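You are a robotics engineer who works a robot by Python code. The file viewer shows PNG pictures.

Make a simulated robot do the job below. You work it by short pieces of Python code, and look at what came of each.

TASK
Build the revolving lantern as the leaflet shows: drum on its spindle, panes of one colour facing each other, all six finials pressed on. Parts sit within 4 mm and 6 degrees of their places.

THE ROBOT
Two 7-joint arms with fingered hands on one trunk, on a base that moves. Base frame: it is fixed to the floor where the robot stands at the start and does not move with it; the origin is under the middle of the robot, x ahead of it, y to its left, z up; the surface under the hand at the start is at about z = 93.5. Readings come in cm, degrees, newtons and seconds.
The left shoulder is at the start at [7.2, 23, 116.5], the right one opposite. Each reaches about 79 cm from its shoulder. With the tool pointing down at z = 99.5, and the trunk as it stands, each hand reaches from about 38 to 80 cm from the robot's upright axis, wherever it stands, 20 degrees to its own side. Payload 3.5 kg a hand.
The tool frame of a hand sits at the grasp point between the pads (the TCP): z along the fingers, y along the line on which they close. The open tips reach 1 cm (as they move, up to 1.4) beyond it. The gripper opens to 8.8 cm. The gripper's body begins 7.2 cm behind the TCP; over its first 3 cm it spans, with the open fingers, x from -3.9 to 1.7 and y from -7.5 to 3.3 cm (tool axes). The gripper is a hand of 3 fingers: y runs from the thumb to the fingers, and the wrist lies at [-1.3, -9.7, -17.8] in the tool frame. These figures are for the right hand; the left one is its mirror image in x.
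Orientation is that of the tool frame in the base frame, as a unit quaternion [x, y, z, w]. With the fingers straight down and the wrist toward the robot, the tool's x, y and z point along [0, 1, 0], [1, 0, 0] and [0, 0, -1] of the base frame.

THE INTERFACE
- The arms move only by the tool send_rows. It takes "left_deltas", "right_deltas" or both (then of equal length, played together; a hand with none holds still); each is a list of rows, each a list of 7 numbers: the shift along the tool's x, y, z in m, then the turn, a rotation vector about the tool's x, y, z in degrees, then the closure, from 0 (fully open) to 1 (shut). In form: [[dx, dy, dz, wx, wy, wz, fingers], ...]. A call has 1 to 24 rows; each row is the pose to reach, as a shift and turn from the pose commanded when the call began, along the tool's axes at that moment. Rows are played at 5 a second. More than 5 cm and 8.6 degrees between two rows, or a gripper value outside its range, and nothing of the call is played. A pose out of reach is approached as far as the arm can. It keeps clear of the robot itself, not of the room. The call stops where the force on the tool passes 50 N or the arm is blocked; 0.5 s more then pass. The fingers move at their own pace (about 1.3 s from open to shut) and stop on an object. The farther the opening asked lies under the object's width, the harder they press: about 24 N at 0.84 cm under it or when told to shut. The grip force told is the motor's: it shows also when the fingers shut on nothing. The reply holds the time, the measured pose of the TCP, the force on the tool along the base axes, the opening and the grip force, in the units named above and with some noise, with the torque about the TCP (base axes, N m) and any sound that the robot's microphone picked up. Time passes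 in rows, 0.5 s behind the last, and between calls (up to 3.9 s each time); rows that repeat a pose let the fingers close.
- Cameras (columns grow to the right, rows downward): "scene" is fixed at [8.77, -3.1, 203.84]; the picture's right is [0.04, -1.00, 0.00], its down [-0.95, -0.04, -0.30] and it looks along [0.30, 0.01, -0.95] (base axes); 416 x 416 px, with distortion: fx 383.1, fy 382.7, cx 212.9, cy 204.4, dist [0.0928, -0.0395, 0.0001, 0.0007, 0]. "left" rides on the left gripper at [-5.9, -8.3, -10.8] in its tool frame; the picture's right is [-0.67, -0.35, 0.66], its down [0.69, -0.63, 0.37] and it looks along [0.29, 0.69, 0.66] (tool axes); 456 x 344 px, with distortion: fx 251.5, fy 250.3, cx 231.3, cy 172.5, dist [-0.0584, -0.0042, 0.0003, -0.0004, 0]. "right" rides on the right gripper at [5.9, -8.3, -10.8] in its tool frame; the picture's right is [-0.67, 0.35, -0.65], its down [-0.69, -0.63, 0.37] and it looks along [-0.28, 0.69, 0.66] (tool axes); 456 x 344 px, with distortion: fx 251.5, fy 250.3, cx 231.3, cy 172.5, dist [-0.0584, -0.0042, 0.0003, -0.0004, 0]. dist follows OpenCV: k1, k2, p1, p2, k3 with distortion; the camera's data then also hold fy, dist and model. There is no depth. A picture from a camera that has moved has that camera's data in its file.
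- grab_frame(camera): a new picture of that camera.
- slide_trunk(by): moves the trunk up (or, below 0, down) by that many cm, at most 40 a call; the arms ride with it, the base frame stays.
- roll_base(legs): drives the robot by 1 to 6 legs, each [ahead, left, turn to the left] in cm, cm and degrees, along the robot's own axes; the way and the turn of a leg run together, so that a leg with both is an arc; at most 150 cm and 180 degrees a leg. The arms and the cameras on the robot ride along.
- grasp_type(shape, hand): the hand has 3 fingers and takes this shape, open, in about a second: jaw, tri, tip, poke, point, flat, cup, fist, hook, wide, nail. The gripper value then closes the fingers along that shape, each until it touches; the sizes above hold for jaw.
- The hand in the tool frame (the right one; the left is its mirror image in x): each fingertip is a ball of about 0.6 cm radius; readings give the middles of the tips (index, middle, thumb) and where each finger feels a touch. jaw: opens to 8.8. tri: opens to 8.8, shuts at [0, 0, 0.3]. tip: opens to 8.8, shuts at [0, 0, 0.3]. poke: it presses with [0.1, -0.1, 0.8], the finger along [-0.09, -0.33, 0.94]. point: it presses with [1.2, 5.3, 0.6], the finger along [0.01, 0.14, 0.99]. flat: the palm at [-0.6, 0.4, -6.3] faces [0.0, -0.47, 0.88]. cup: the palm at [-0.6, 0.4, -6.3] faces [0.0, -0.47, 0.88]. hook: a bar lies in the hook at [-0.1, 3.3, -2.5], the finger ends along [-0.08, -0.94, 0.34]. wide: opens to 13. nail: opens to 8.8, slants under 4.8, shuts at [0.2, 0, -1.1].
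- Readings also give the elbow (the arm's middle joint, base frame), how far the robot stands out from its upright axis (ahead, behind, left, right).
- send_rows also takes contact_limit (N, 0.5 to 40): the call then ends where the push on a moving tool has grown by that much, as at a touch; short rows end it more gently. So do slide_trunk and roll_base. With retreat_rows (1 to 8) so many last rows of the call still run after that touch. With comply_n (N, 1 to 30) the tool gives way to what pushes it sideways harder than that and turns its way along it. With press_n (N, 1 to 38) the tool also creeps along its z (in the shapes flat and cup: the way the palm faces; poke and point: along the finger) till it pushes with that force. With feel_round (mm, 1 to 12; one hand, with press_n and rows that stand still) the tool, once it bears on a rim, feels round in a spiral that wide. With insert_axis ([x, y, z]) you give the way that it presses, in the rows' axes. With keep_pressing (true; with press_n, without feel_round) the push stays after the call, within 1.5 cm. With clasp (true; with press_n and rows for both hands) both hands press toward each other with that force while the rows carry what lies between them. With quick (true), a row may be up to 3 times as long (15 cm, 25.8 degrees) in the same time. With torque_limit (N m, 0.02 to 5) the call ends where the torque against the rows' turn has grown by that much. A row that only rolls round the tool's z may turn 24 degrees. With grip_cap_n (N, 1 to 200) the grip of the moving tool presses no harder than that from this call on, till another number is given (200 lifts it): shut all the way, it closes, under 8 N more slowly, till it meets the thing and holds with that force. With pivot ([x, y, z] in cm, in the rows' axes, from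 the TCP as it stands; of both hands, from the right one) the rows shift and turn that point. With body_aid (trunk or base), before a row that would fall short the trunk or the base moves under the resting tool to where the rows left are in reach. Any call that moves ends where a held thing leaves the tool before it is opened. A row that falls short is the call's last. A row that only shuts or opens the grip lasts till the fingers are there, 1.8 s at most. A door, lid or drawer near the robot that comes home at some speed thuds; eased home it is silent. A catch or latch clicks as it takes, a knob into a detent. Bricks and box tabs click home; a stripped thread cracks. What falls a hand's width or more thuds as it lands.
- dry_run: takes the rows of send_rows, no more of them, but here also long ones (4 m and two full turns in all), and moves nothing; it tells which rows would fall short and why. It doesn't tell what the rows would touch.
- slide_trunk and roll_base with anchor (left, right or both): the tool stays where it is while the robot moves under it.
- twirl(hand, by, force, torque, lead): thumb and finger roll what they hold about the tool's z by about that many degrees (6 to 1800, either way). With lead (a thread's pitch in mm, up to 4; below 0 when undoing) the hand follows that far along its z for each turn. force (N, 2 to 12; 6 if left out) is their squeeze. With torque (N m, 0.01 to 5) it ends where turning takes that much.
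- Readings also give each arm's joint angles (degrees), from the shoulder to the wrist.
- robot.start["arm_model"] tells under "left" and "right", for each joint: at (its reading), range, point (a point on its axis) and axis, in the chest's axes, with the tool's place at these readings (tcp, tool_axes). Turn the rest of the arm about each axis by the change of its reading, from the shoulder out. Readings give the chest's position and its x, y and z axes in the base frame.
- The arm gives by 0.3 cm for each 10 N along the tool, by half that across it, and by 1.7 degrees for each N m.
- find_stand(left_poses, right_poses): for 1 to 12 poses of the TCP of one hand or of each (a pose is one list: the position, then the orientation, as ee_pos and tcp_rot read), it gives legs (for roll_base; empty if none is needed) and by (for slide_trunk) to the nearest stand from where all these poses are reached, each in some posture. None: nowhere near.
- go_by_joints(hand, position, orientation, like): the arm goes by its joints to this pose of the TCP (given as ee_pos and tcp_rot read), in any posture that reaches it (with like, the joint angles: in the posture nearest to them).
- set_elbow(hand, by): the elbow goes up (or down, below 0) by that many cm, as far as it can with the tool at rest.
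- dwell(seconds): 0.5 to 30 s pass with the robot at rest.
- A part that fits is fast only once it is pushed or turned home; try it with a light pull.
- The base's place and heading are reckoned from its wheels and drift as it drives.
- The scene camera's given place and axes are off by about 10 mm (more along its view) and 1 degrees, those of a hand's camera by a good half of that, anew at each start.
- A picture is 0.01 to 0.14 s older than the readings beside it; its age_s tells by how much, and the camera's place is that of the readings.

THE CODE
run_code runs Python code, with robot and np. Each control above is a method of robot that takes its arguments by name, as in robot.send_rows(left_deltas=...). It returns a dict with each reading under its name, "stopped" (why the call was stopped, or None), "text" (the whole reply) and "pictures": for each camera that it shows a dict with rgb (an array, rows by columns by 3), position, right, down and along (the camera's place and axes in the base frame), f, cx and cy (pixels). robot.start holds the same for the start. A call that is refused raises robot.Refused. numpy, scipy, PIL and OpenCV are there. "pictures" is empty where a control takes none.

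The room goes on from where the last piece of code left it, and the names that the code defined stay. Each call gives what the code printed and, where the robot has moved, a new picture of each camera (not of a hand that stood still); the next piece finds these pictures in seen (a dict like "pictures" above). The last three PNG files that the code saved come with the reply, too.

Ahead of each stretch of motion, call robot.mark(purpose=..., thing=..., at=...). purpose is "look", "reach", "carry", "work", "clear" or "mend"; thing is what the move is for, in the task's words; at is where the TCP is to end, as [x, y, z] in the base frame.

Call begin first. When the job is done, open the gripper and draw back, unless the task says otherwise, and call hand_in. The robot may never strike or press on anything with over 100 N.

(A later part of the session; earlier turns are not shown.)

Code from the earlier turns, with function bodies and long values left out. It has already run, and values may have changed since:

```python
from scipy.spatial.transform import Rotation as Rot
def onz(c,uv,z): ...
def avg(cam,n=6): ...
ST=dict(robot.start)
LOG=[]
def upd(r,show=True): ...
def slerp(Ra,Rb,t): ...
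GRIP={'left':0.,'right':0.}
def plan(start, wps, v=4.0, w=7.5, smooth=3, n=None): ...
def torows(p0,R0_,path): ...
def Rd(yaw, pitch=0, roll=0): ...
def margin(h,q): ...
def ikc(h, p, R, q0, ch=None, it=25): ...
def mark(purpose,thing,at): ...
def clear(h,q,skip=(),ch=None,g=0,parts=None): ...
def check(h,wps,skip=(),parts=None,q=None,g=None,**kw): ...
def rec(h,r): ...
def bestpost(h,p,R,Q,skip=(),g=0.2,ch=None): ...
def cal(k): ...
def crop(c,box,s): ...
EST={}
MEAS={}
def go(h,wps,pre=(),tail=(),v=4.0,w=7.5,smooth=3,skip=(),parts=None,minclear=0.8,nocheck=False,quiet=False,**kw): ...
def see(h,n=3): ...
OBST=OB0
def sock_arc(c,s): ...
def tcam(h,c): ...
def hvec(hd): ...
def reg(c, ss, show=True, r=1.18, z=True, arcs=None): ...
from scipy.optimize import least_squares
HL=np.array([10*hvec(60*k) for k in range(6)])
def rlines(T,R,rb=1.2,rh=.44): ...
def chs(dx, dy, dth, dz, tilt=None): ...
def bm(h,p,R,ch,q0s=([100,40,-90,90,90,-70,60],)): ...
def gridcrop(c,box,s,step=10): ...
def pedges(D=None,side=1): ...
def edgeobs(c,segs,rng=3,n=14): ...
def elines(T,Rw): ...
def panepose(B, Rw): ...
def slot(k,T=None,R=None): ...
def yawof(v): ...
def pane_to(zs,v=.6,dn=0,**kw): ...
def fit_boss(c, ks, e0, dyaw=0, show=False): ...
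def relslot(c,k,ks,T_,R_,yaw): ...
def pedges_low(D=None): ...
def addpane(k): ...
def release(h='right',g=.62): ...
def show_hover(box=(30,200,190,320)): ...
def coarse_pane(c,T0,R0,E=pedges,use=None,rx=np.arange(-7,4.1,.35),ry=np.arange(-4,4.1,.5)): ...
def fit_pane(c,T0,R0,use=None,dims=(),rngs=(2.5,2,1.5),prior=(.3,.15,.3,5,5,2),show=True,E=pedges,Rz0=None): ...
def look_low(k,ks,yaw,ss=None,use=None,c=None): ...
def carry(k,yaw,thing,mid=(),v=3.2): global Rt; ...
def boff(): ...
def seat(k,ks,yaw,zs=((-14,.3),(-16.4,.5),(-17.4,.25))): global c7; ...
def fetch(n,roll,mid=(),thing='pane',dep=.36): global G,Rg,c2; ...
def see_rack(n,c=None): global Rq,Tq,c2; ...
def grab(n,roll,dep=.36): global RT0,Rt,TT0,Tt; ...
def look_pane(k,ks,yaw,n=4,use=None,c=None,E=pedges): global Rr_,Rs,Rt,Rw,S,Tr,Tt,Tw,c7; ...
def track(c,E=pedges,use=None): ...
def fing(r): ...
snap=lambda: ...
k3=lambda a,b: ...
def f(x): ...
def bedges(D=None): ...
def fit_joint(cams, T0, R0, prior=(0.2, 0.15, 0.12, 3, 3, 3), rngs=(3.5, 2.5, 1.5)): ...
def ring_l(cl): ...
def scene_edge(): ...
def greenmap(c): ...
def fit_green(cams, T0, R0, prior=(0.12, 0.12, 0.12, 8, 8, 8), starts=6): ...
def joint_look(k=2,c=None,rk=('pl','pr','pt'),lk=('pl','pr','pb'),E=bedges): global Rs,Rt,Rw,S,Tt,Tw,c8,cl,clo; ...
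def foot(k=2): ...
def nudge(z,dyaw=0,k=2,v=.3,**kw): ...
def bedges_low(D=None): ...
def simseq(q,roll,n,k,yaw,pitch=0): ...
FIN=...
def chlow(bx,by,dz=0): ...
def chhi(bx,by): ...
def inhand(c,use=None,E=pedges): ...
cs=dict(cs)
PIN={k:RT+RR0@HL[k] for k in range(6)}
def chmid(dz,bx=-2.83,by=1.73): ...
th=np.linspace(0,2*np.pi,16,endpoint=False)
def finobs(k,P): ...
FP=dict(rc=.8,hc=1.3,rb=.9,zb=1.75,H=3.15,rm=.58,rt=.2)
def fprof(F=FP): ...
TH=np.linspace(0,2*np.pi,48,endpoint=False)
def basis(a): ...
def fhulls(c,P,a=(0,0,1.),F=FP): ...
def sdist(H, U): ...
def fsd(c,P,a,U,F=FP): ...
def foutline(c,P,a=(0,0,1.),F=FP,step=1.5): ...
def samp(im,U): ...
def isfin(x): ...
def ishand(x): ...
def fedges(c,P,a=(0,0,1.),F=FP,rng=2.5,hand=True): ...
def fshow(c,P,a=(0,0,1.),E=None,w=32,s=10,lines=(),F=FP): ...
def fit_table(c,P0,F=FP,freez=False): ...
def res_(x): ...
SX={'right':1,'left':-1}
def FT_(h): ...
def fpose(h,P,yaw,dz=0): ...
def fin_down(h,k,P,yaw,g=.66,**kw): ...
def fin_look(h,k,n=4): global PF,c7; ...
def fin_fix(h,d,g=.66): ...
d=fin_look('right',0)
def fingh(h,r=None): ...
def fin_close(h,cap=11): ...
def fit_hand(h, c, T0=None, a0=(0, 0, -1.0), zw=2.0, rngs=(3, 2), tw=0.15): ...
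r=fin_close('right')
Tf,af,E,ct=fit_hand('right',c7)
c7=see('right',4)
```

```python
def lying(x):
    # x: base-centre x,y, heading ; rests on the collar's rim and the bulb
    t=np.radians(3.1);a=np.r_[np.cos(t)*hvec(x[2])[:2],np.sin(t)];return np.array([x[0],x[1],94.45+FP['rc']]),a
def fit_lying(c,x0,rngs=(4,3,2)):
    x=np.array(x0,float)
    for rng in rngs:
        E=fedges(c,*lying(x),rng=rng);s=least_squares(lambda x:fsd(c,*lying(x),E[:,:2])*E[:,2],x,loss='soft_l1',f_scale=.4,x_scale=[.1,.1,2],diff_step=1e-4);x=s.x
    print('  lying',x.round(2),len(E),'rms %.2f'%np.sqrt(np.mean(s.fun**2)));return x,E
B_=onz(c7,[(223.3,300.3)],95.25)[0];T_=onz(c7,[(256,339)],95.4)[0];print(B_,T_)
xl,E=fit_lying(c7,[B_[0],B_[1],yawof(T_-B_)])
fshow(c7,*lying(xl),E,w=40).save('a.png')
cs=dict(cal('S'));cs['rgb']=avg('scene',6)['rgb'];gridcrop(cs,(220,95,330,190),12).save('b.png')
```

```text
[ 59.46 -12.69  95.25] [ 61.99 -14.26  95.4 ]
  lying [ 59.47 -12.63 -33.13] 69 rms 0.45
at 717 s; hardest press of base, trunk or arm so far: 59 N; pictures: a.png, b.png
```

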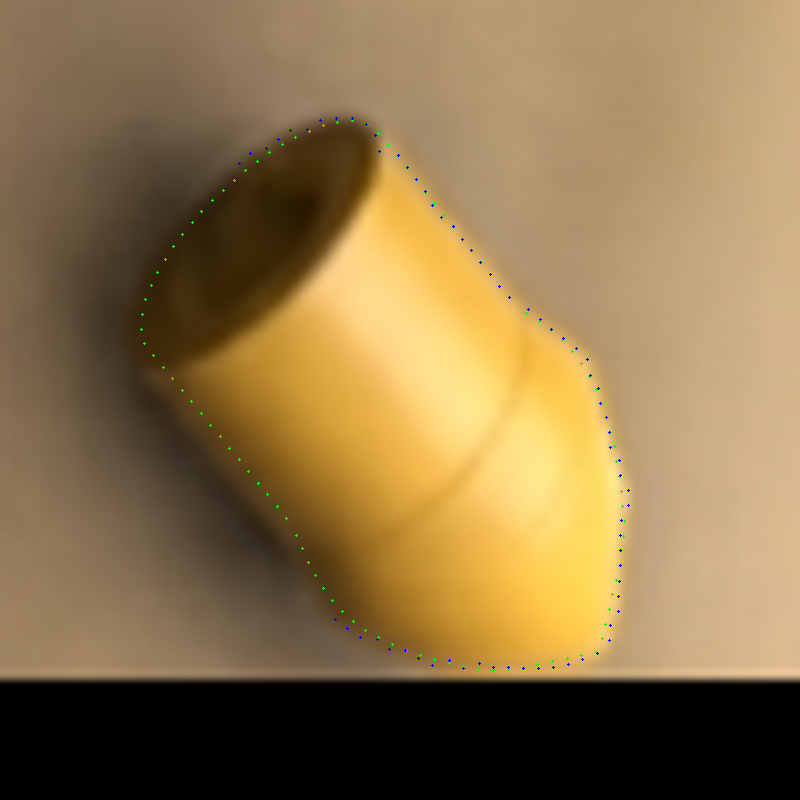

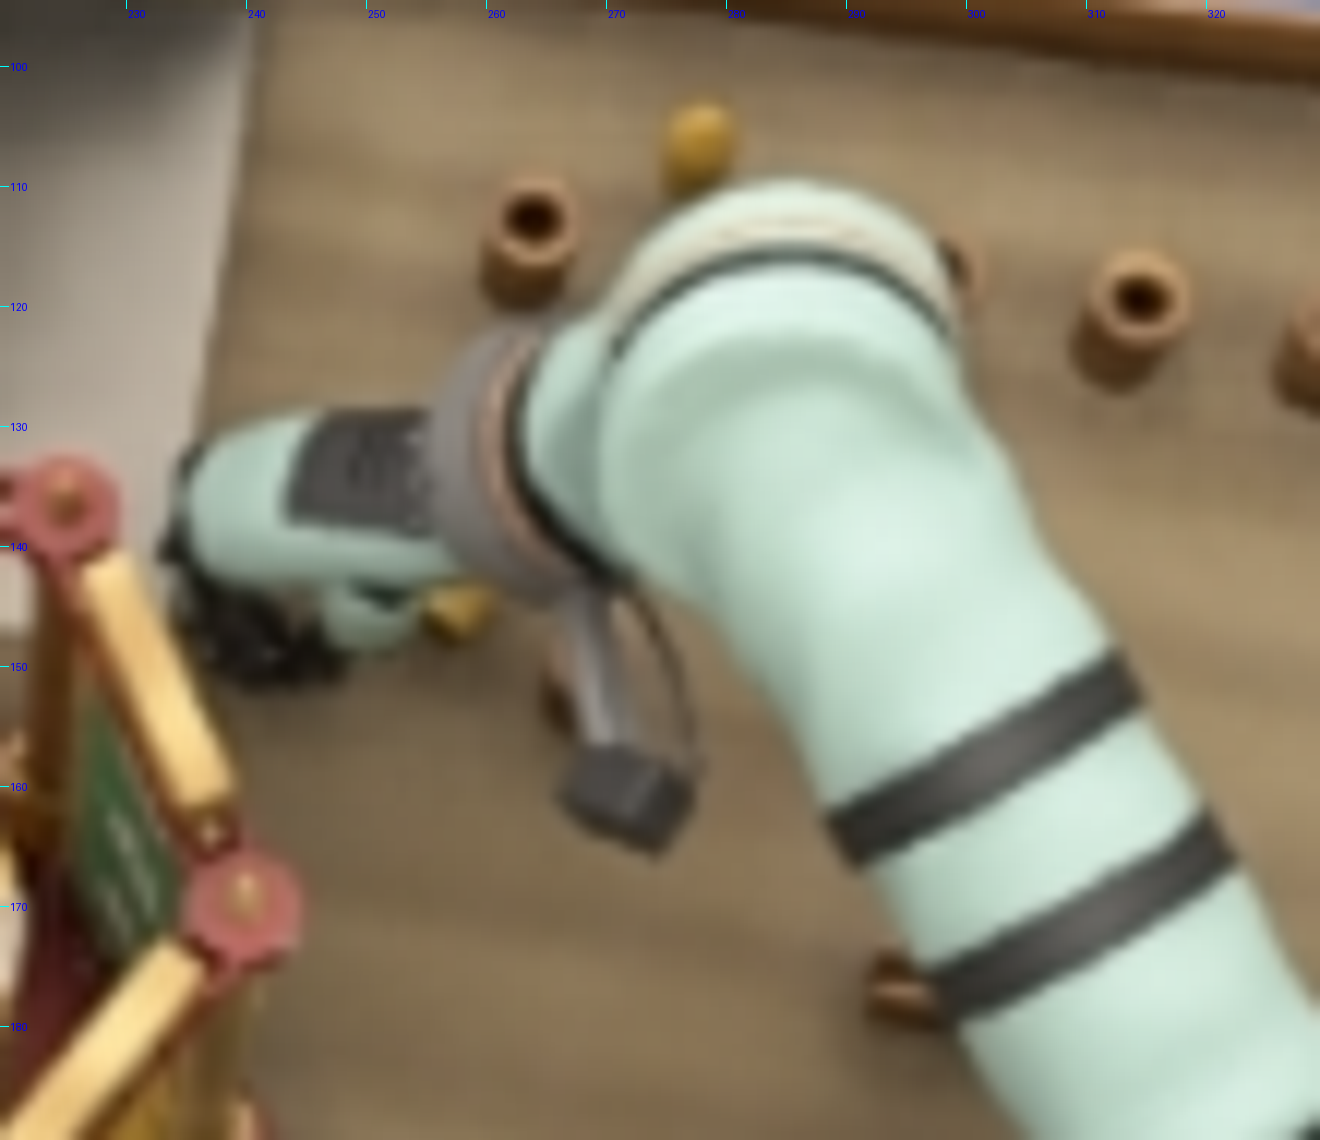

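```python
XL=xl.copy();PL,AL=lying(XL)
def finobs_l(k,P,a):
    a,u,v=basis(a);OBST['f%d'%k]=np.array([P+z*a+r*(np.cos(t)*u+np.sin(t)*v) for t in th[::2] for r,z in((.8,0),(.9,1.7),(.1,3.1))])
finobs_l(0,PL,AL)
sv=ST['right_shape'];ST['right_shape']='tip'
def lean(yaw,ro): 
    # ro>0: the wrist leans toward tool +x (heading yaw+90)
    return Rot.from_rotvec(-np.radians(ro)*hvec(yaw)).as_matrix()@Rd(yaw)
print(lean(0,45).round(2))
Qn=np.array(ST['right_joint angles'])
for ro in(-30,-45,-60):
    R=lean(57,ro);p=PL+.8*AL-R@[.1,0,.3]
    m,q=bm('right',p,R,None,(Qn,[100,40,-90,90,90,-70,60]));print('pick',ro,m,q,None if q is None else clear('right',q,('f0','f1','f2','edge'),g=.7))
for k in range(6):
    a=-35.5+60*k;o=[]
    for ph in(0,90,180,270):
        y=(a+ph+180)%360-180
        for ro in(45,60):
            R=lean(y,ro);p=PIN[k]+[0,0,1.4]-R@[.1,0,.3];m,q=bm('right',p,R,None,(Qn,[100,40,-90,90,90,-70,60]))
            if q is not None and m>8:
                b=bestpost('right',p,R,q,g=.8,skip=('q%d'%k,));cl_=clear('right',b[1],('q%d'%k,),g=.8,parts=('cam','wrist','fore2','fore1','body','upper','brk'));o.append((ph,round(y),ro,b[3],float(cl_[0]),cl_[1],cl_[2]))
    print(k,o)
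for k,ys in((1,(45,55,65,75)),(2,(45,55,65,75)),(3,(-35,-30,-25,-20))):
    o=[]
    for y in ys:
        p,R=fpose('right',FIN[k],y);m,q=bm('right',p,R,None,(Qn,[100,40,-90,90,90,-70,60]))
        if q is not None: c_=clear('right',q,('f%d'%k,'edge'),g=.7);o.append((y,m,float(c_[0]),c_[1],c_[2]))
    print('f',k,o)
ST['right_shape']=sv
```

```text
[[ 0.    1.    0.  ]
 [ 0.71  0.   -0.71]
 [-0.71  0.   -0.71]]
pick -30 -1 None None
pick -45 -1 None None
pick -60 -1 None None
0 [(90, 54, 45, 21, 2.1, 'cam', 'p4'), (90, 54, 60, 20, -1.1, 'cam', 'p4'), (180, 144, 45, 21, 5.1, 'body', 'p5'), (180, 144, 60, 18, 4.4, 'body', 'p5')]
1 [(0, 24, 45, 18, 3.3, 'cam', 'p2'), (0, 24, 60, 11, 2.1, 'body', 'p1'), (90, 114, 45, 16, 2.1, 'cam', 'p5'), (90, 114, 60, 36, -1.1, 'cam', 'p5')]
2 [(0, 84, 45, 18, 3.3, 'cam', 'p3'), (0, 84, 60, 19, 2.1, 'body', 'p2'), (90, 174, 45, 2, 0.9, 'fore1', 'q5'), (90, 174, 60, 2, -1.1, 'cam', 'p0'), (270, -6, 45, 11, 6.0, 'body', 'p2')]
3 [(0, 144, 45, 16, 3.3, 'cam', 'p4'), (0, 144, 60, 14, 2.1, 'body', 'p3'), (270, 54, 45, 26, 6.1, 'body', 'p3'), (270, 54, 60, 25, 6.2, 'body', 'p3')]
4 [(180, 24, 45, 23, 5.1, 'body', 'p3'), (180, 24, 60, 19, 4.4, 'body', 'p3'), (270, 114, 45, 12, 4.3, 'upper', 'edge')]
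5 [(90, -6, 45, 11, 2.1, 'cam', 'p3'), (90, -6, 60, 2, -1.1, 'cam', 'p3'), (180, 84, 45, 16, 4.3, 'upper', 'edge')]
f 1 [(45, 56, 0.5, 'fing', 'c0'), (55, 48, 0.7, 'fing', 'c0'), (65, 38, 1.6, 'fing', 'c0'), (75, 18, 1.3, 'thumb', 'f2')]
f 2 [(45, 52, -0.0, 'fing', 'c1'), (55, 42, 0.8, 'fing', 'c1'), (65, 28, 1.1, 'fing', 'c1')]
f 3 [(-20, 15, 0.4, 'thumb2', 'c1')]
at 717 s; hardest press of base, trunk or arm so far: 59 N; pictures: none, as the robot has not moved
```

```python
ST['right_shape']='tip'
QS=(Qn,[100,40,-90,90,90,-70,60],[60,20,-20,40,140,-110,0])
def bm2(h,p,R,ch,q0s=QS):
    best=(-1,None)
    for q0 in q0s:
        q,e=ikc(h,p,R,np.array(q0,float),ch,it=12)
        if e<.1 and margin(h,q)>best[0]: best=(round(margin(h,q)),q.round())
    return best
for dx,dy,dth in((0,0,0),(0,-8,0),(2,-14,0),(0,0,10),(0,-8,10),(0,0,20)):
    ch=chs(dx,dy,dth,0);o=[]
    for ro in(0,-10,-20,-30,-40,-50):
        R=lean(57,ro);p=PL+.9*AL-R@[.1,0,.3];m,q=bm2('right',p,R,ch);o.append((ro,m))
    print(dx,dy,dth,o)
for k in range(6):
    a=-35.5+60*k;o=[]
    for ph in(250,270,290):
        y=(a+ph+180)%360-180
        for ro in(70,80,90):
            R=lean(y,ro);p=PIN[k]+[0,0,1.5]-R@[.1,0,.3];m,q=bm2('right',p,R,None)
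            if q is not None and m>5:
                b=bestpost('right',p,R,q,g=.8,skip=('q%d'%k,));cl_=clear('right',b[1],('q%d'%k,),g=.8,parts=('cam','wrist','fore2','fore1','body','upper','brk'));o.append((round(y),ro,b[3],float(cl_[0]),cl_[1],cl_[2]))
    print(k,o)
ST['right_shape']=sv
```

```text
0 0 0 [(0, 59), (-10, 55), (-20, 40), (-30, -1), (-40, -1), (-50, -1)]
0 -8 0 [(0, 59), (-10, 52), (-20, 40), (-30, -1), (-40, -1), (-50, -1)]
2 -14 0 [(0, 54), (-10, 51), (-20, 47), (-30, 32), (-40, -1), (-50, -1)]
0 0 10 [(0, 58), (-10, 51), (-20, 45), (-30, 41), (-40, 29), (-50, -1)]
0 -8 10 [(0, 62), (-10, 56), (-20, 51), (-30, 47), (-40, 35), (-50, -1)]
0 0 20 [(0, 52), (-10, 48), (-20, 42), (-30, 35), (-40, 29), (-50, 24)]
0 []
1 []
2 [(14, 70, 15, 5.7, 'body', 'p2'), (14, 80, 11, 5.7, 'body', 'p2'), (14, 90, 8, 4.9, 'fore1', 'q3')]
3 [(34, 70, 24, 6.4, 'body', 'ring'), (34, 80, 21, 6.2, 'body', 'ring'), (34, 90, 18, 6.0, 'body', 'ring'), (54, 70, 25, 6.3, 'body', 'p3'), (54, 80, 24, 6.2, 'body', 'ring'), (54, 90, 24, 6.0, 'body', 'ring'), (74, 70, 13, 3.5, 'fore1', 'q4'), (74, 80, 11, 3.5, 'fore1', 'q4'), (74, 90, 11, 3.6, 'upper', 'edge')]
4 [(134, 70, 9, 3.3, 'upper', 'edge'), (134, 80, 7, 2.8, 'upper', 'edge'), (134, 90, 5, 2.7, 'upper', 'edge')]
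5 [(154, 70, 26, 6.4, 'body', 'ring'), (154, 80, 31, 6.2, 'body', 'ring'), (154, 90, 40, 6.0, 'body', 'ring'), (174, 80, 27, 6.2, 'body', 'ring'), (174, 90, 34, 6.0, 'body', 'ring'), (-166, 80, 21, 5.7, 'body', 'p5'), (-166, 90, 21, 5.7, 'body', 'p5')]
at 717 s; hardest press of base, trunk or arm so far: 59 N; pictures: none, as the robot has not moved
```

```python
def FT_(h): return np.array([.1*SX[h],-.1,1.15])
h='right';p0,R0_=EST[h];p,R=fpose(h,FIN[1],65,4.6)
mark('reach','finial',p)
r=go(h,[(p0+[0,0,3.2],R0_,.9,1.5),(p+[-3,2.4,0],R,.7,2.5),(p,R,.6,2.5)],skip=('edge',))
r=upd(robot.grasp_type(shape='tip',hand='right'));GRIP[h]=0;fingh(h,r)
c7=see(h,4);A1=fit_table(c7,FIN[1]);print(A1[0],A1[2],MEAS[h][0],EST[h][0]);fshow(c7,A1[0],E=A1[1],w=50).save('a.png')
```

```text
plan 9 rows, clear (np.float64(2.3), 'fing2', 'f1') margin 35 dq 8
 t 719.6 stop: - | at [ 64.6  -17.79 100.31] err [-0.07  0.16  0.11] F [0.1, -0.6, -0.6] open 3.55 gf 0.0 touch None
   720.5 open 7.82 gf 0.0 [[0.05, 4.52, 0.33], [-0.86, -0.24, -3.51], [0.04, -4.81, 0.1]] None
[ 64.49 -18.07  94.45] 0.35862558775046227 [ 64.63 -17.81 100.26] [ 64.65 -17.9  100.24]
at 723 s; hardest press of base, trunk or arm so far: 59 N; pictures: scene, right, a.png
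```

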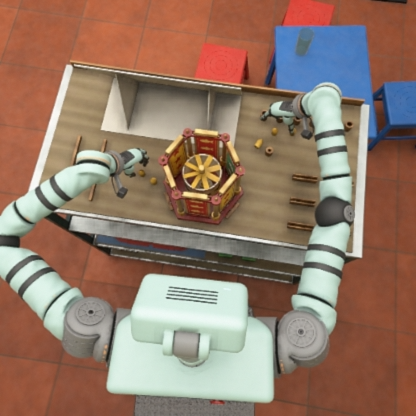

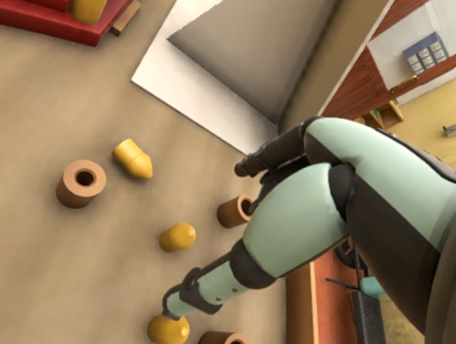

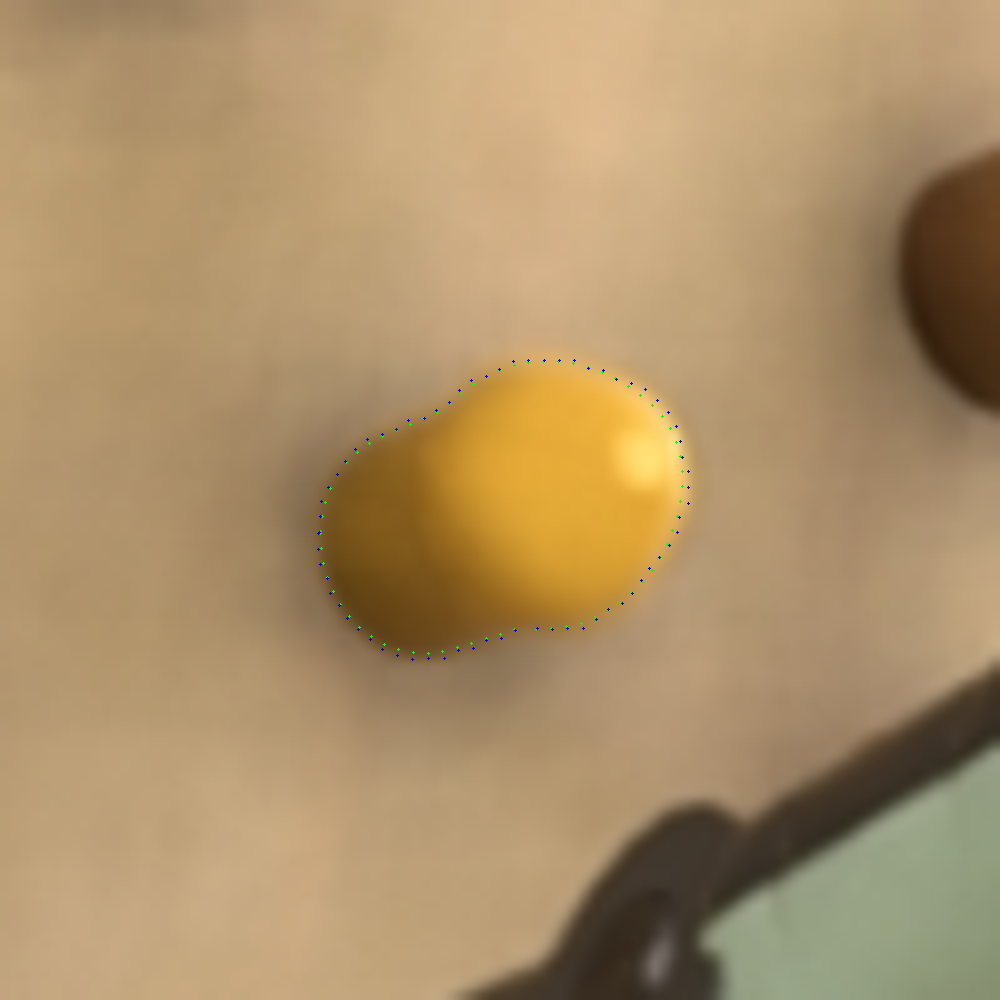

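```python
def fin_down(h,k,P,yaw,g=.69,z1=3.4,v1=.35,**kw):
    EST[h]=MEAS[h];p,R=fpose(h,P,yaw);mark('reach','finial',p)
    return go(h,[(p+[0,0,z1],R,g,v1),(p+[0,0,.6],R,g,1.),(p,R,g,.4)],skip=('f%d'%k,),**kw)
FIN[1]=A1[0];XL,_=fit_lying(c7,XL,(3,2))
r=fin_down('right',1,A1[0],65,contact_limit=3)
d=fin_look('right',1)
```

```text
lying [ 59.3  -12.43 -34.53] 75 rms 0.56
plan 10 rows, clear (np.float64(1.1), 'fing', 'c0') margin 36 dq 3
 t 727.8 stop: - | at [ 64.69 -17.91  95.6 ] err [ 0.07  0.11 -0.01] F [0.0, 0.9, 0.0] open 2.52 gf 0.1 touch None
  finial [ 64.43 -18.09  94.45] n 61 rms 0.24 in tool [ 0.15 -0.27  1.15] off [ 0.05 -0.17 -0.  ] tilt [-0.01 -0.  ] [[-0.02, 1.9, 0.38], [-0.84, -0.33, -4.02], [-0.01, -1.93, 0.29]]
at 728 s; hardest press of base, trunk or arm so far: 59 N; pictures: scene, right, a.png
```

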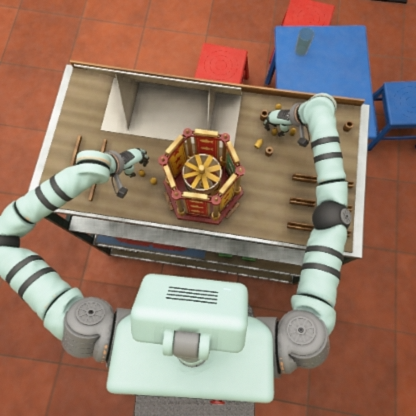

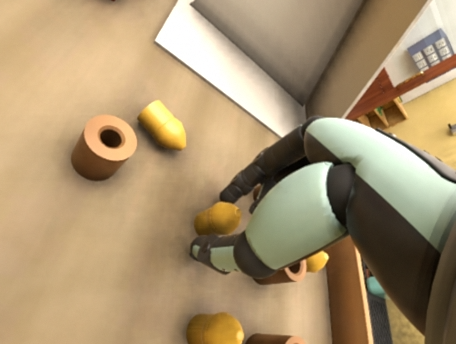

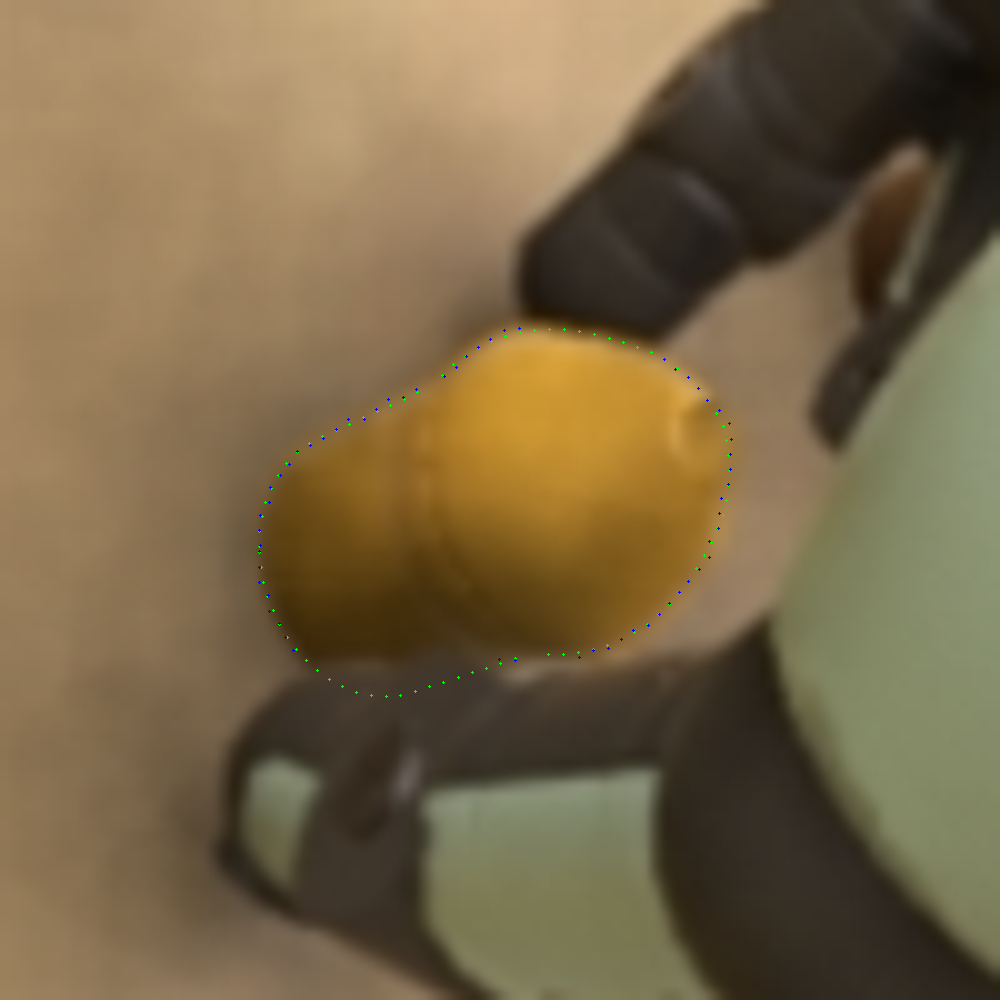

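```python
def ballline(ct,X,r=.6):
    a,u,v=basis(np.array(X)-ct['position']);return np.array(X)+r*(np.outer(np.cos(np.r_[TH,0]),u)+np.outer(np.sin(np.r_[TH,0]),v))
ct=tcam('right',c7);p,R=MEAS['right'];t=R.T@(PF-p);ft=ST['right_fingertips']
im=fshow(ct,t,R.T@[0,0,1.],w=45,s=14,lines=[ballline(ct,ft[0]),ballline(ct,ft[2])]);im.save('a.png')
Tt_=np.array([l['right_fingertips'] for l in LOG if l.get('right_shape')=='tip' and 'right_fingertips' in l]);
for lo,hi in((2.0,2.8),(2.2,3.2),(3.2,4.5)):
    w=Tt_[:,0,1]-Tt_[:,2,1];m=(w>lo)&(w<hi);print(lo,hi,m.sum(),Tt_[m].mean(0)[[0,2]].round(2).tolist(),Tt_[m].std(0)[[0,2]].round(2).tolist())
print(fit_table(c7,PF,freez=True)[0]-PF)
```

```text
2.0 2.8 66 [[0.06, 0.99, 0.32], [0.03, -1.18, 0.23]] [[0.06, 0.09, 0.06], [0.07, 0.08, 0.05]]
2.2 3.2 17 [[0.09, 1.07, 0.3], [0.01, -1.24, 0.24]] [[0.07, 0.1, 0.06], [0.05, 0.09, 0.05]]
3.2 4.5 26 [[-0.0, 1.95, 0.34], [-0.02, -2.04, 0.26]] [[0.05, 0.14, 0.05], [0.04, 0.15, 0.06]]
[-0.03 -0.02  0.04]
at 728 s; hardest press of base, trunk or arm so far: 59 N; pictures: a.png
```

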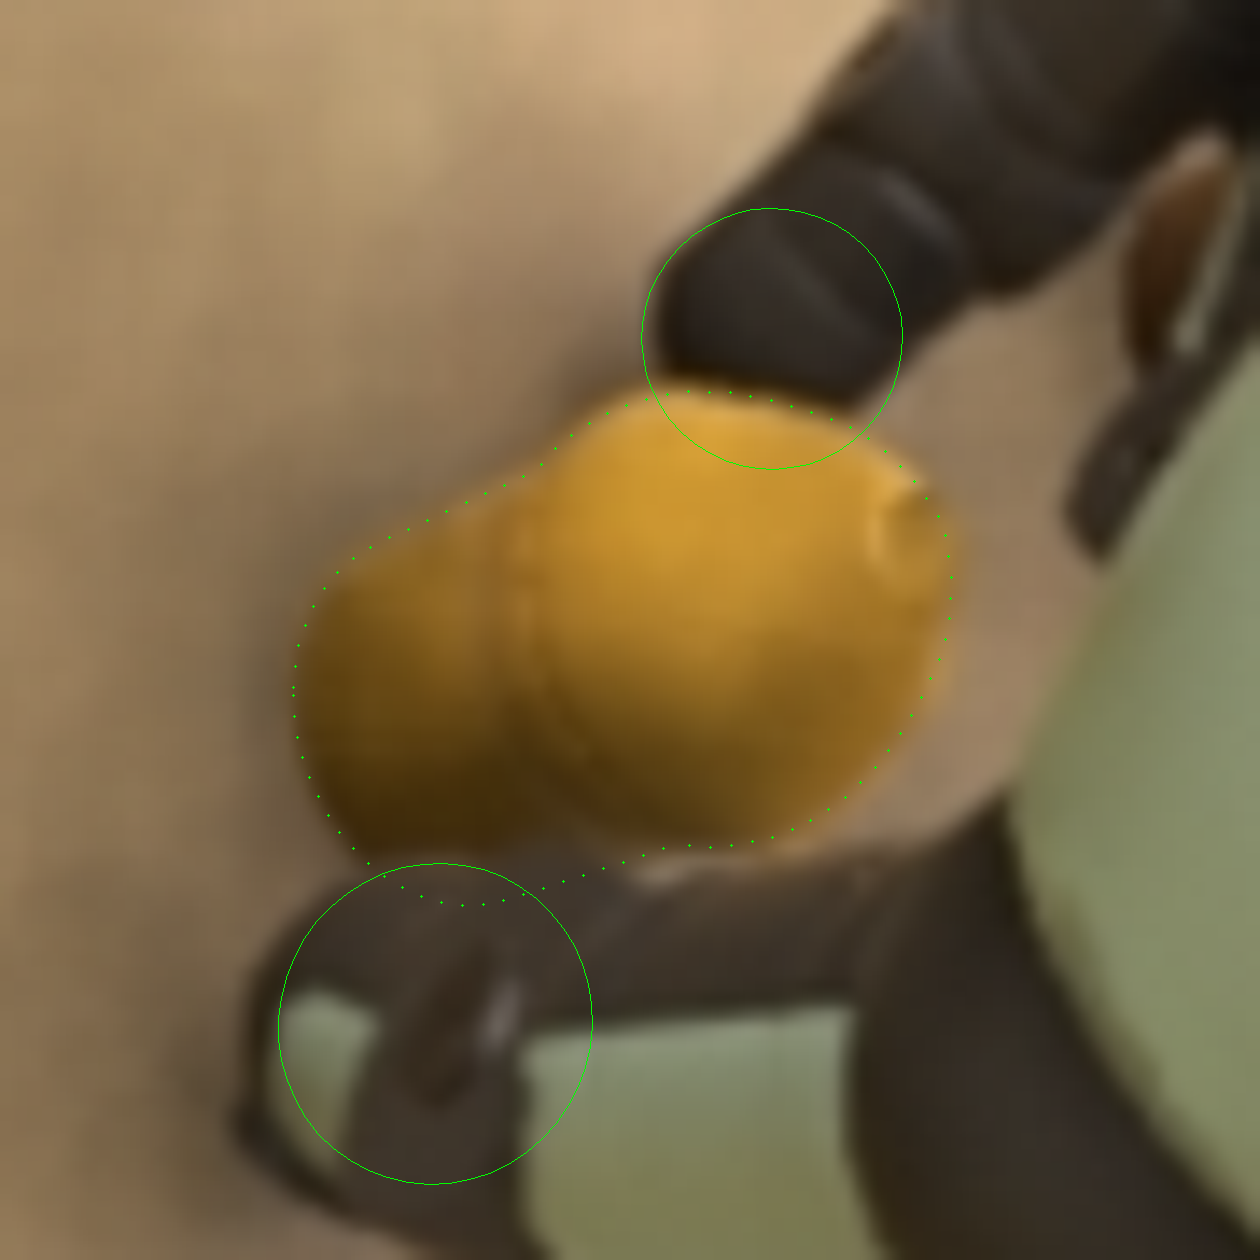

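```python
def fin_close(h,cap=4,d=None,g=None):
    p,R=MEAS[h];mark('reach','finial',p);d=np.zeros(3) if d is None else np.array(d,float)
    rows=([[*(d/100),0,0,0,GRIP[h]]]*2 if d.any() else [])+[[*(d/100),0,0,0,1.]]*2
    r=upd(robot.send_rows(**{h+'_deltas':[[float(x) for x in w] for w in rows]},grip_cap_n=cap));GRIP[h]=1.;EST[h]=(EST[h][0]+R@d,EST[h][1]);MEAS[h]=rec(h,r);fingh(h,r);print(r['stopped'],r[h+'_force'],MEAS[h][0]);return r
def hand_look(h,n=4,T0=None,a0=None):
    global c7,Tf,af
    c7=see(h,n);Tf,af,E,ct=fit_hand(h,c7,T0,(0,0,-1.) if a0 is None else a0/abs(a0[2]));im=fshow(ct,Tf,af,E,w=50);im.save('a.png');return im
r=fin_close('right',4,[.05,-.2,0])
hand_look('right');
```

```text
729.5 open 0.82 gf 4.0 [[-0.05, 1.09, 0.45], [-0.79, -0.27, -4.26], [-0.06, -1.47, 0.29]] [[0.06, 0.72, 0.37], None, [0.0, -0.98, 0.27]]
None [0.1, 0.4, 0.4] [ 64.65 -18.06  95.54]
  in hand [-0.01 -0.11  1.34] tilt [-0.4  2.2] n 41 rms 0.29
at 730 s; hardest press of base, trunk or arm so far: 59 N; pictures: scene, right, a.png
```

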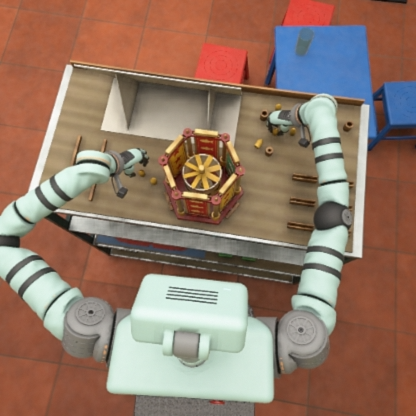

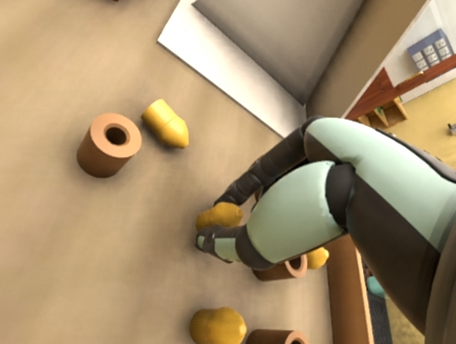

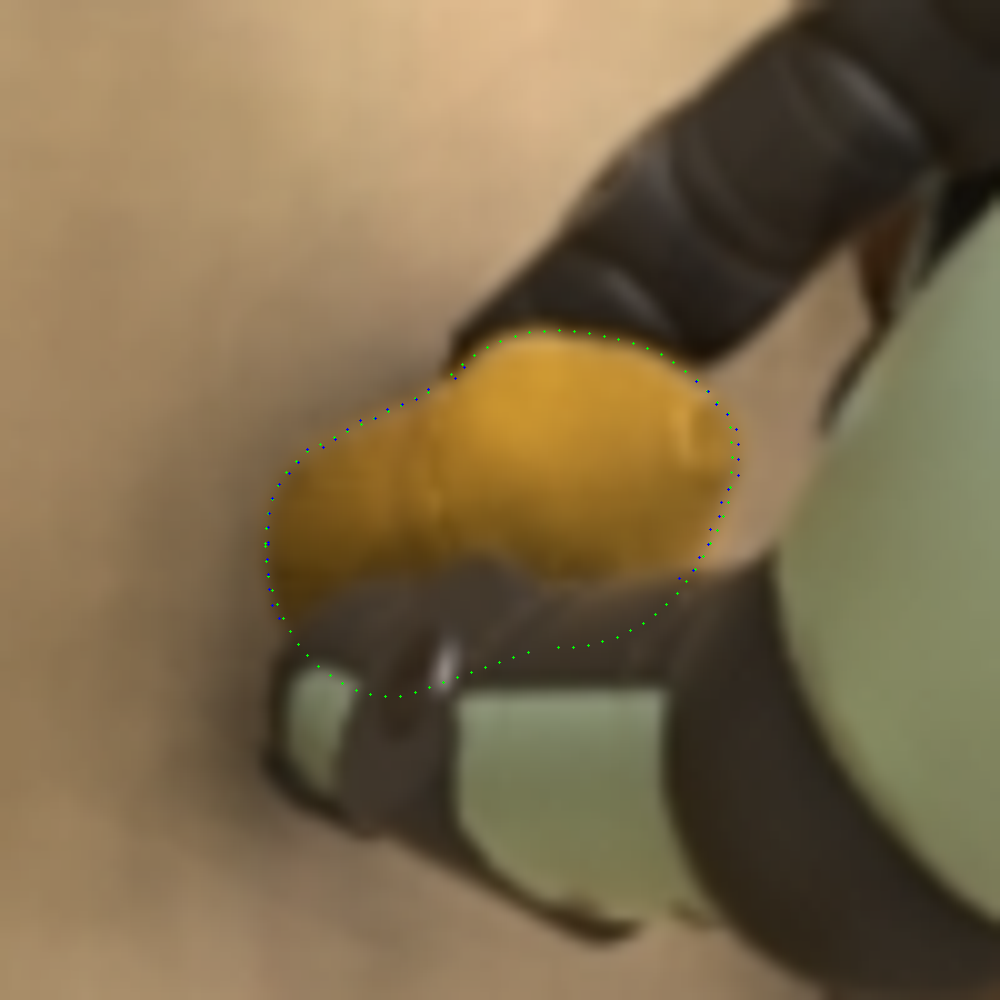

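```python
h='right';p,R=EST[h];mark('carry','finial',PIN[5]+[0,0,4])
r=go(h,[(p+[0,0,.8],R,1.,.3),(p+[-.5,.3,4],R,1.,1.)],skip=('f1',),minclear=.3);fingh(h,r)
hand_look(h);
```

```text
plan 8 rows, clear (np.float64(1.3), 'fing', 'c0') margin 36 dq 2
 t 731.6 stop: - | at [ 64.01 -17.77  99.48] err [-0.    0.07 -0.12] F [-0.4, -0.1, 1.0] open 0.86 gf 3.7 touch [[-0.06, 0.69, 0.41], None, [-0.01, -1.06, 0.28]]
   731.6 open 0.86 gf 3.7 [[-0.05, 1.09, 0.45], [-0.77, -0.34, -4.57], [-0.06, -1.47, 0.29]] [[-0.06, 0.69, 0.41], None, [-0.01, -1.06, 0.28]]
  in hand [ 0.09 -0.34  1.06] tilt [0.5 2.6] n 47 rms 0.33
at 732 s; hardest press of base, trunk or arm so far: 59 N; pictures: scene, right, a.png
```

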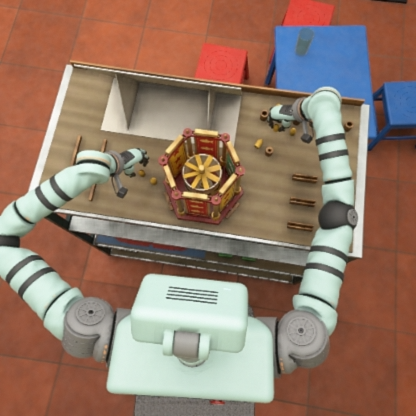

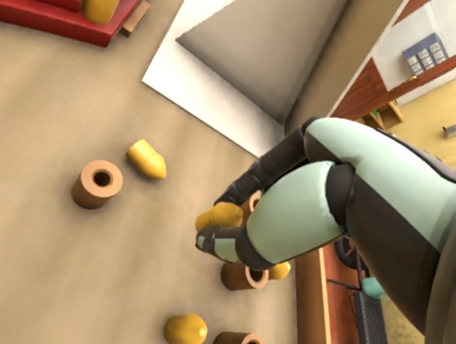

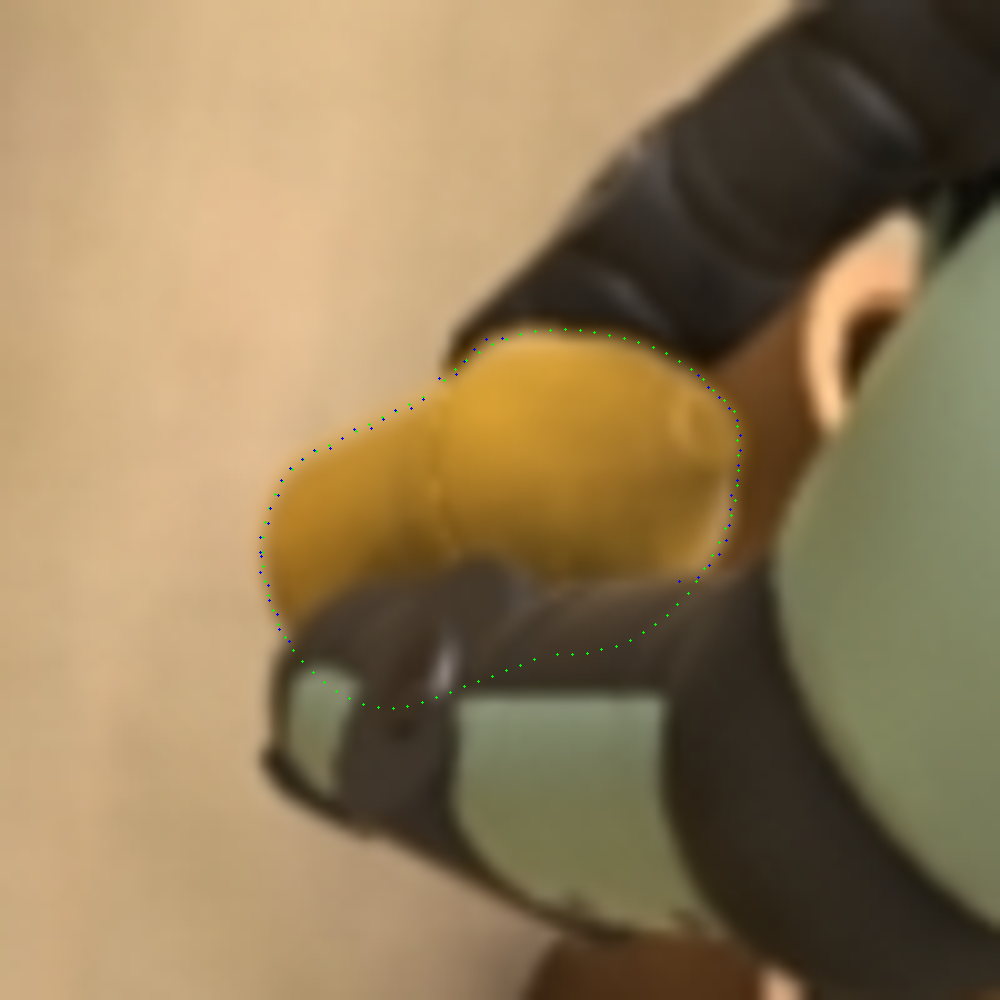

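```python
def fit_hand(h,c,T0=None,a0=(0,0,-1.),zw=6.,rngs=(3,2),tw=.15):
    ct=tcam(h,c);T=np.array(FT_(h) if T0 is None else T0,float);z0=T[2];x=np.r_[T,a0[0],a0[1]]
    ft=np.array(ST[h+'_fingertips']);mid=(ft[0]+ft[2])/2
    for rng in rngs:
        E=fedges(ct,x[:3],(x[3],x[4],-1),rng=rng)
        s=least_squares(lambda x:np.r_[fsd(ct,x[:3],(x[3],x[4],-1),E[:,:2])*E[:,2],(x[2]-z0)*zw,(x[:2]+x[3:]*(x[2]-.3)-mid[:2])*[4,14],np.degrees(x[3:])*tw],x,loss='soft_l1',f_scale=.6,x_scale=.1);x=s.x
    a=np.array([x[3],x[4],-1]);a/=np.linalg.norm(a)
    print('  in hand',x[:3].round(2),'tilt',np.degrees(x[3:]).round(1),'mid',mid.round(2),'n',len(E),'rms %.2f'%np.sqrt(np.mean(s.fun[:-5]**2)))
    return x[:3],a,E,ct
Tf,af,E,ct=fit_hand(h,c7)
OBST.pop('f1')
def over(h,k,yaw,dz,T=None,R=None): R=Rd(yaw) if R is None else R;return PIN[k]+[0,0,dz]-R@(Tf if T is None else T),R
def dry(h,W,**kw):
    path=plan((*EST[h],GRIP[h]),W,**kw);path=path[::int(np.ceil(len(path)/24))]+[path[-1]];r=robot.dry_run(**{h+'_deltas':torows(*EST[h],path[-24:])});print(r['text'][:500])
p0,R0_=EST[h];p,R=over(h,5,84.5,2.4)
W=[(p0+[-4,1,8],slerp(R0_,R,.3),1.,2.5),(np.r_[p[:2]+[7,-5.5],119.5],slerp(R0_,R,.8),1.,3.),(p+[1,-1,2.2],R,1.,2.5),(p,R,1.,.9)]
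check(h,W);dry(h,W)
```

```text
in hand [ 0.05 -0.27  1.17] tilt [-0.5  3.4] mid [-0.06 -0.19  0.37] n 44 rms 0.26
check right rows 17 ikerr 0.01 margin 17 dq 5 clear (np.float64(1.3), 'fing2', 'q5') q [  88.   51.  -34.   94.  143. -111.   19.] elbow [ 31. -36. 117.]
every row is in reach
right fingertips at the last pose, as now bent (base frame): [[44.0, -5.8, 116.3], [44.7, -7.3, 121.2], [43.8, -8.3, 116.3]]
at 732 s; hardest press of base, trunk or arm so far: 59 N; pictures: scene
```

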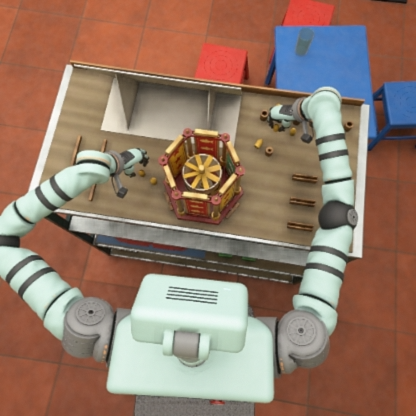

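```python
def pin_look(h,k,ks,n=4,fit=True,c=None,e0=None):
    global c7,Tf,af,PK,TRg,RRg
    c7=c or see(h,n);E=None
    if fit: Tf,af,E,ct=fit_hand(h,c7,Tf,af/abs(af[2]))
    TRg,RRg,s=fit_boss(c7,ks,np.array([.05,.1,0]) if e0 is None else e0,.2);PK=TRg+RRg@HL[k];p,R=MEAS[h];B=p+R@Tf;a=R@af
    print('  e',(PK-PIN[k]).round(2),'score %.0f'%s,'| base-pin',(B-PK).round(2),'axis lean',np.degrees(a[:2]).round(1))
    vis=[l for l in rlines(TRg,RRg) if np.all((l-c7['position'])@c7['along']>.6*np.linalg.norm(l-c7['position'],axis=1))]
    fshow(c7,B,a,E,w=80,s=8,lines=vis).save('a.png');return B-PK
mark('carry','finial',p)
r=go(h,W);fingh(h,r)
d=pin_look(h,5,[5,4])
```

```text
plan 17 rows, clear (np.float64(1.3), 'fing2', 'q5') margin 17 dq 5
 t 736.1 stop: - | at [ 44.09  -6.8  116.52] err [-0.03  0.   -0.05] F [-0.4, -0.1, 0.2] open 0.73 gf 4.0 touch [[0.03, 0.72, 0.43], None, [-0.02, -1.0, 0.28]]
   736.1 open 0.73 gf 4.0 [[0.0, 0.96, 0.39], [-0.75, -0.28, -4.7], [-0.06, -1.47, 0.29]] [[0.03, 0.72, 0.43], None, [-0.02, -1.0, 0.28]]
  in hand [ 0.08 -0.3   1.12] tilt [-0.8  2.2] mid [-0.03 -0.26  0.34] n 45 rms 0.47
  e [0.13 0.09 0.02] score 204 | base-pin [-0.2  -0.11  2.38] axis lean [1.2 2.1]
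at 736 s; hardest press of base, trunk or arm so far: 59 N; pictures: scene, right, a.png
```

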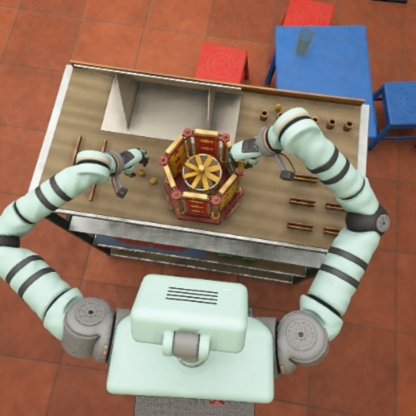

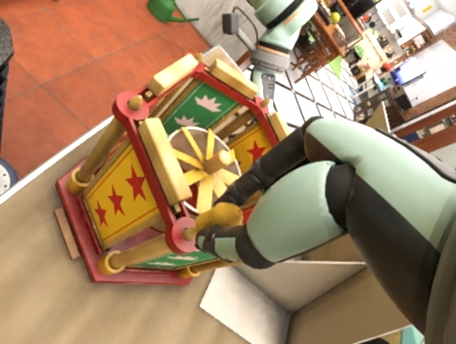

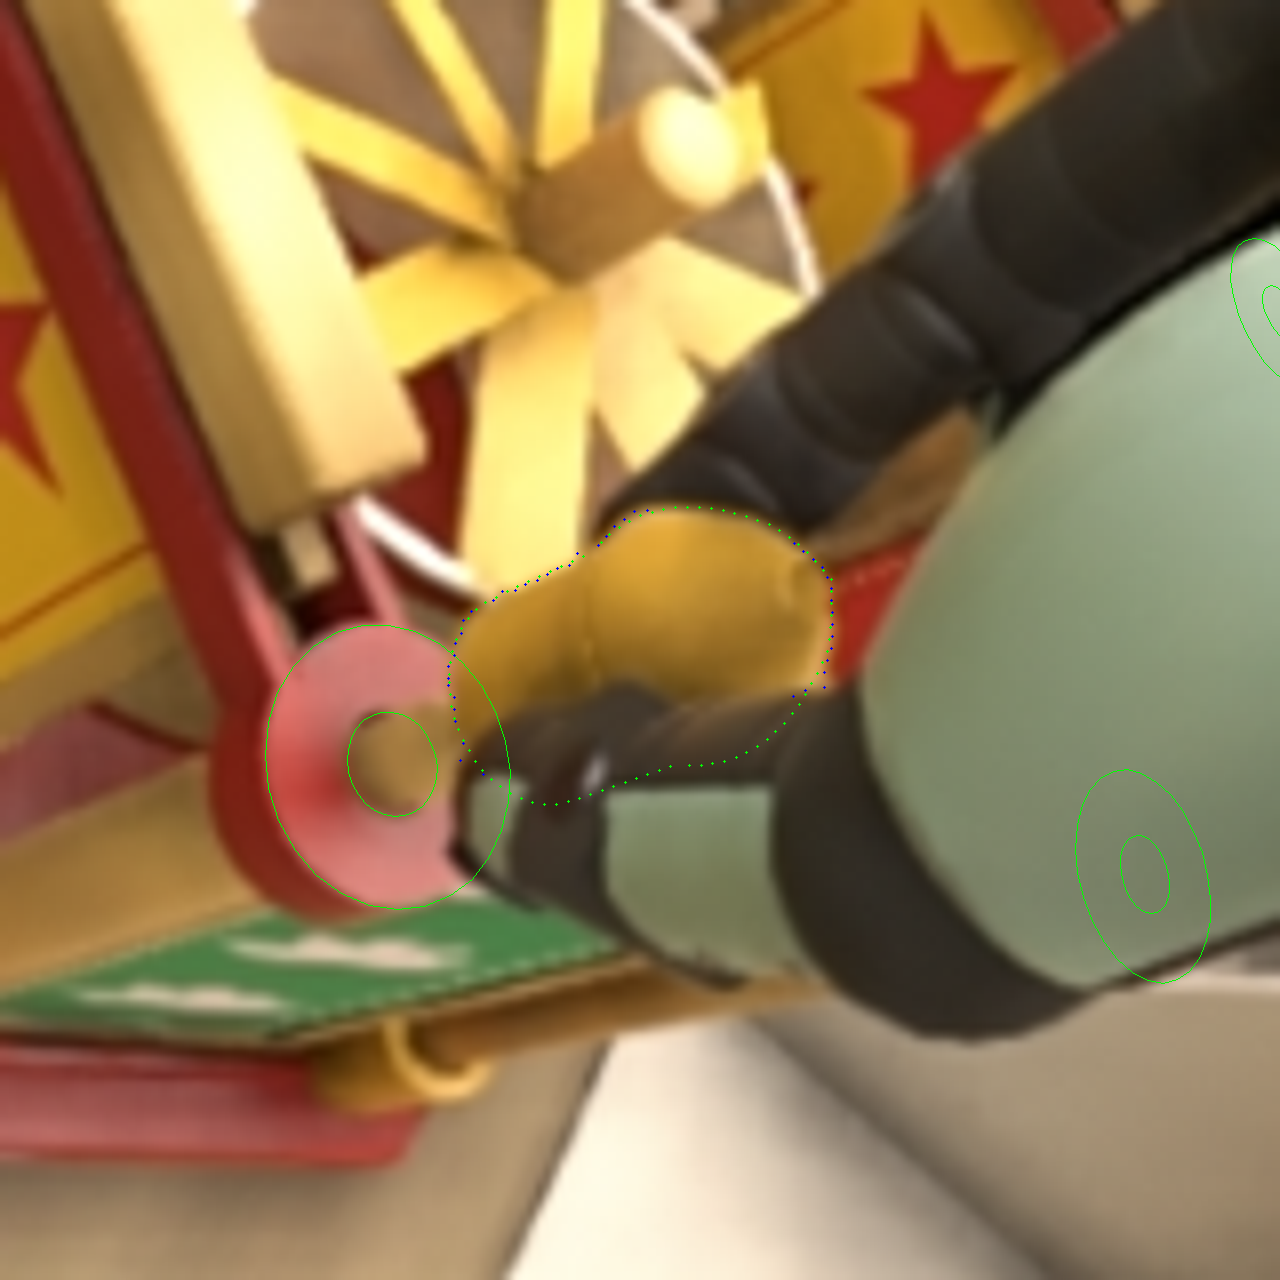

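```python
def fin_to(h,zs,R=None,**kw):
    EST[h]=MEAS[h];R=MEAS[h][1] if R is None else R
    return go(h,[(PK+[0,0,z]-R@Tf,R,1.,v) for z,v in zs],nocheck=True,**kw)
mark('carry','finial',PK+[0,0,1.2])
r=fin_to(h,[(1.7,.3),(.7,.3)],contact_limit=2.5,smooth=2);fingh(h,r)
d=pin_look(h,5,[5,4])
```

```text
t 737.9 stop: - | at [ 44.46  -6.89 114.98] err [ 0.17 -0.2   0.14] F [0.1, 0.1, -0.6] open 0.82 gf 4.1 touch [[-0.03, 0.71, 0.41], None, [-0.04, -1.0, 0.36]]
   737.9 open 0.82 gf 4.1 [[0.0, 0.96, 0.39], [-0.75, -0.28, -4.7], [-0.06, -1.47, 0.29]] [[-0.03, 0.71, 0.41], None, [-0.04, -1.0, 0.36]]
  in hand [ 0.09 -0.28  1.14] tilt [0.5 3.2] mid [-0.03 -0.26  0.34] n 48 rms 0.57
  e [ 0.29  0.09 -0.09] score 161 | base-pin [ 0.01 -0.17  0.93] axis lean [-0.1  3.1]
at 738 s; hardest press of base, trunk or arm so far: 59 N; pictures: scene, right, a.png
```

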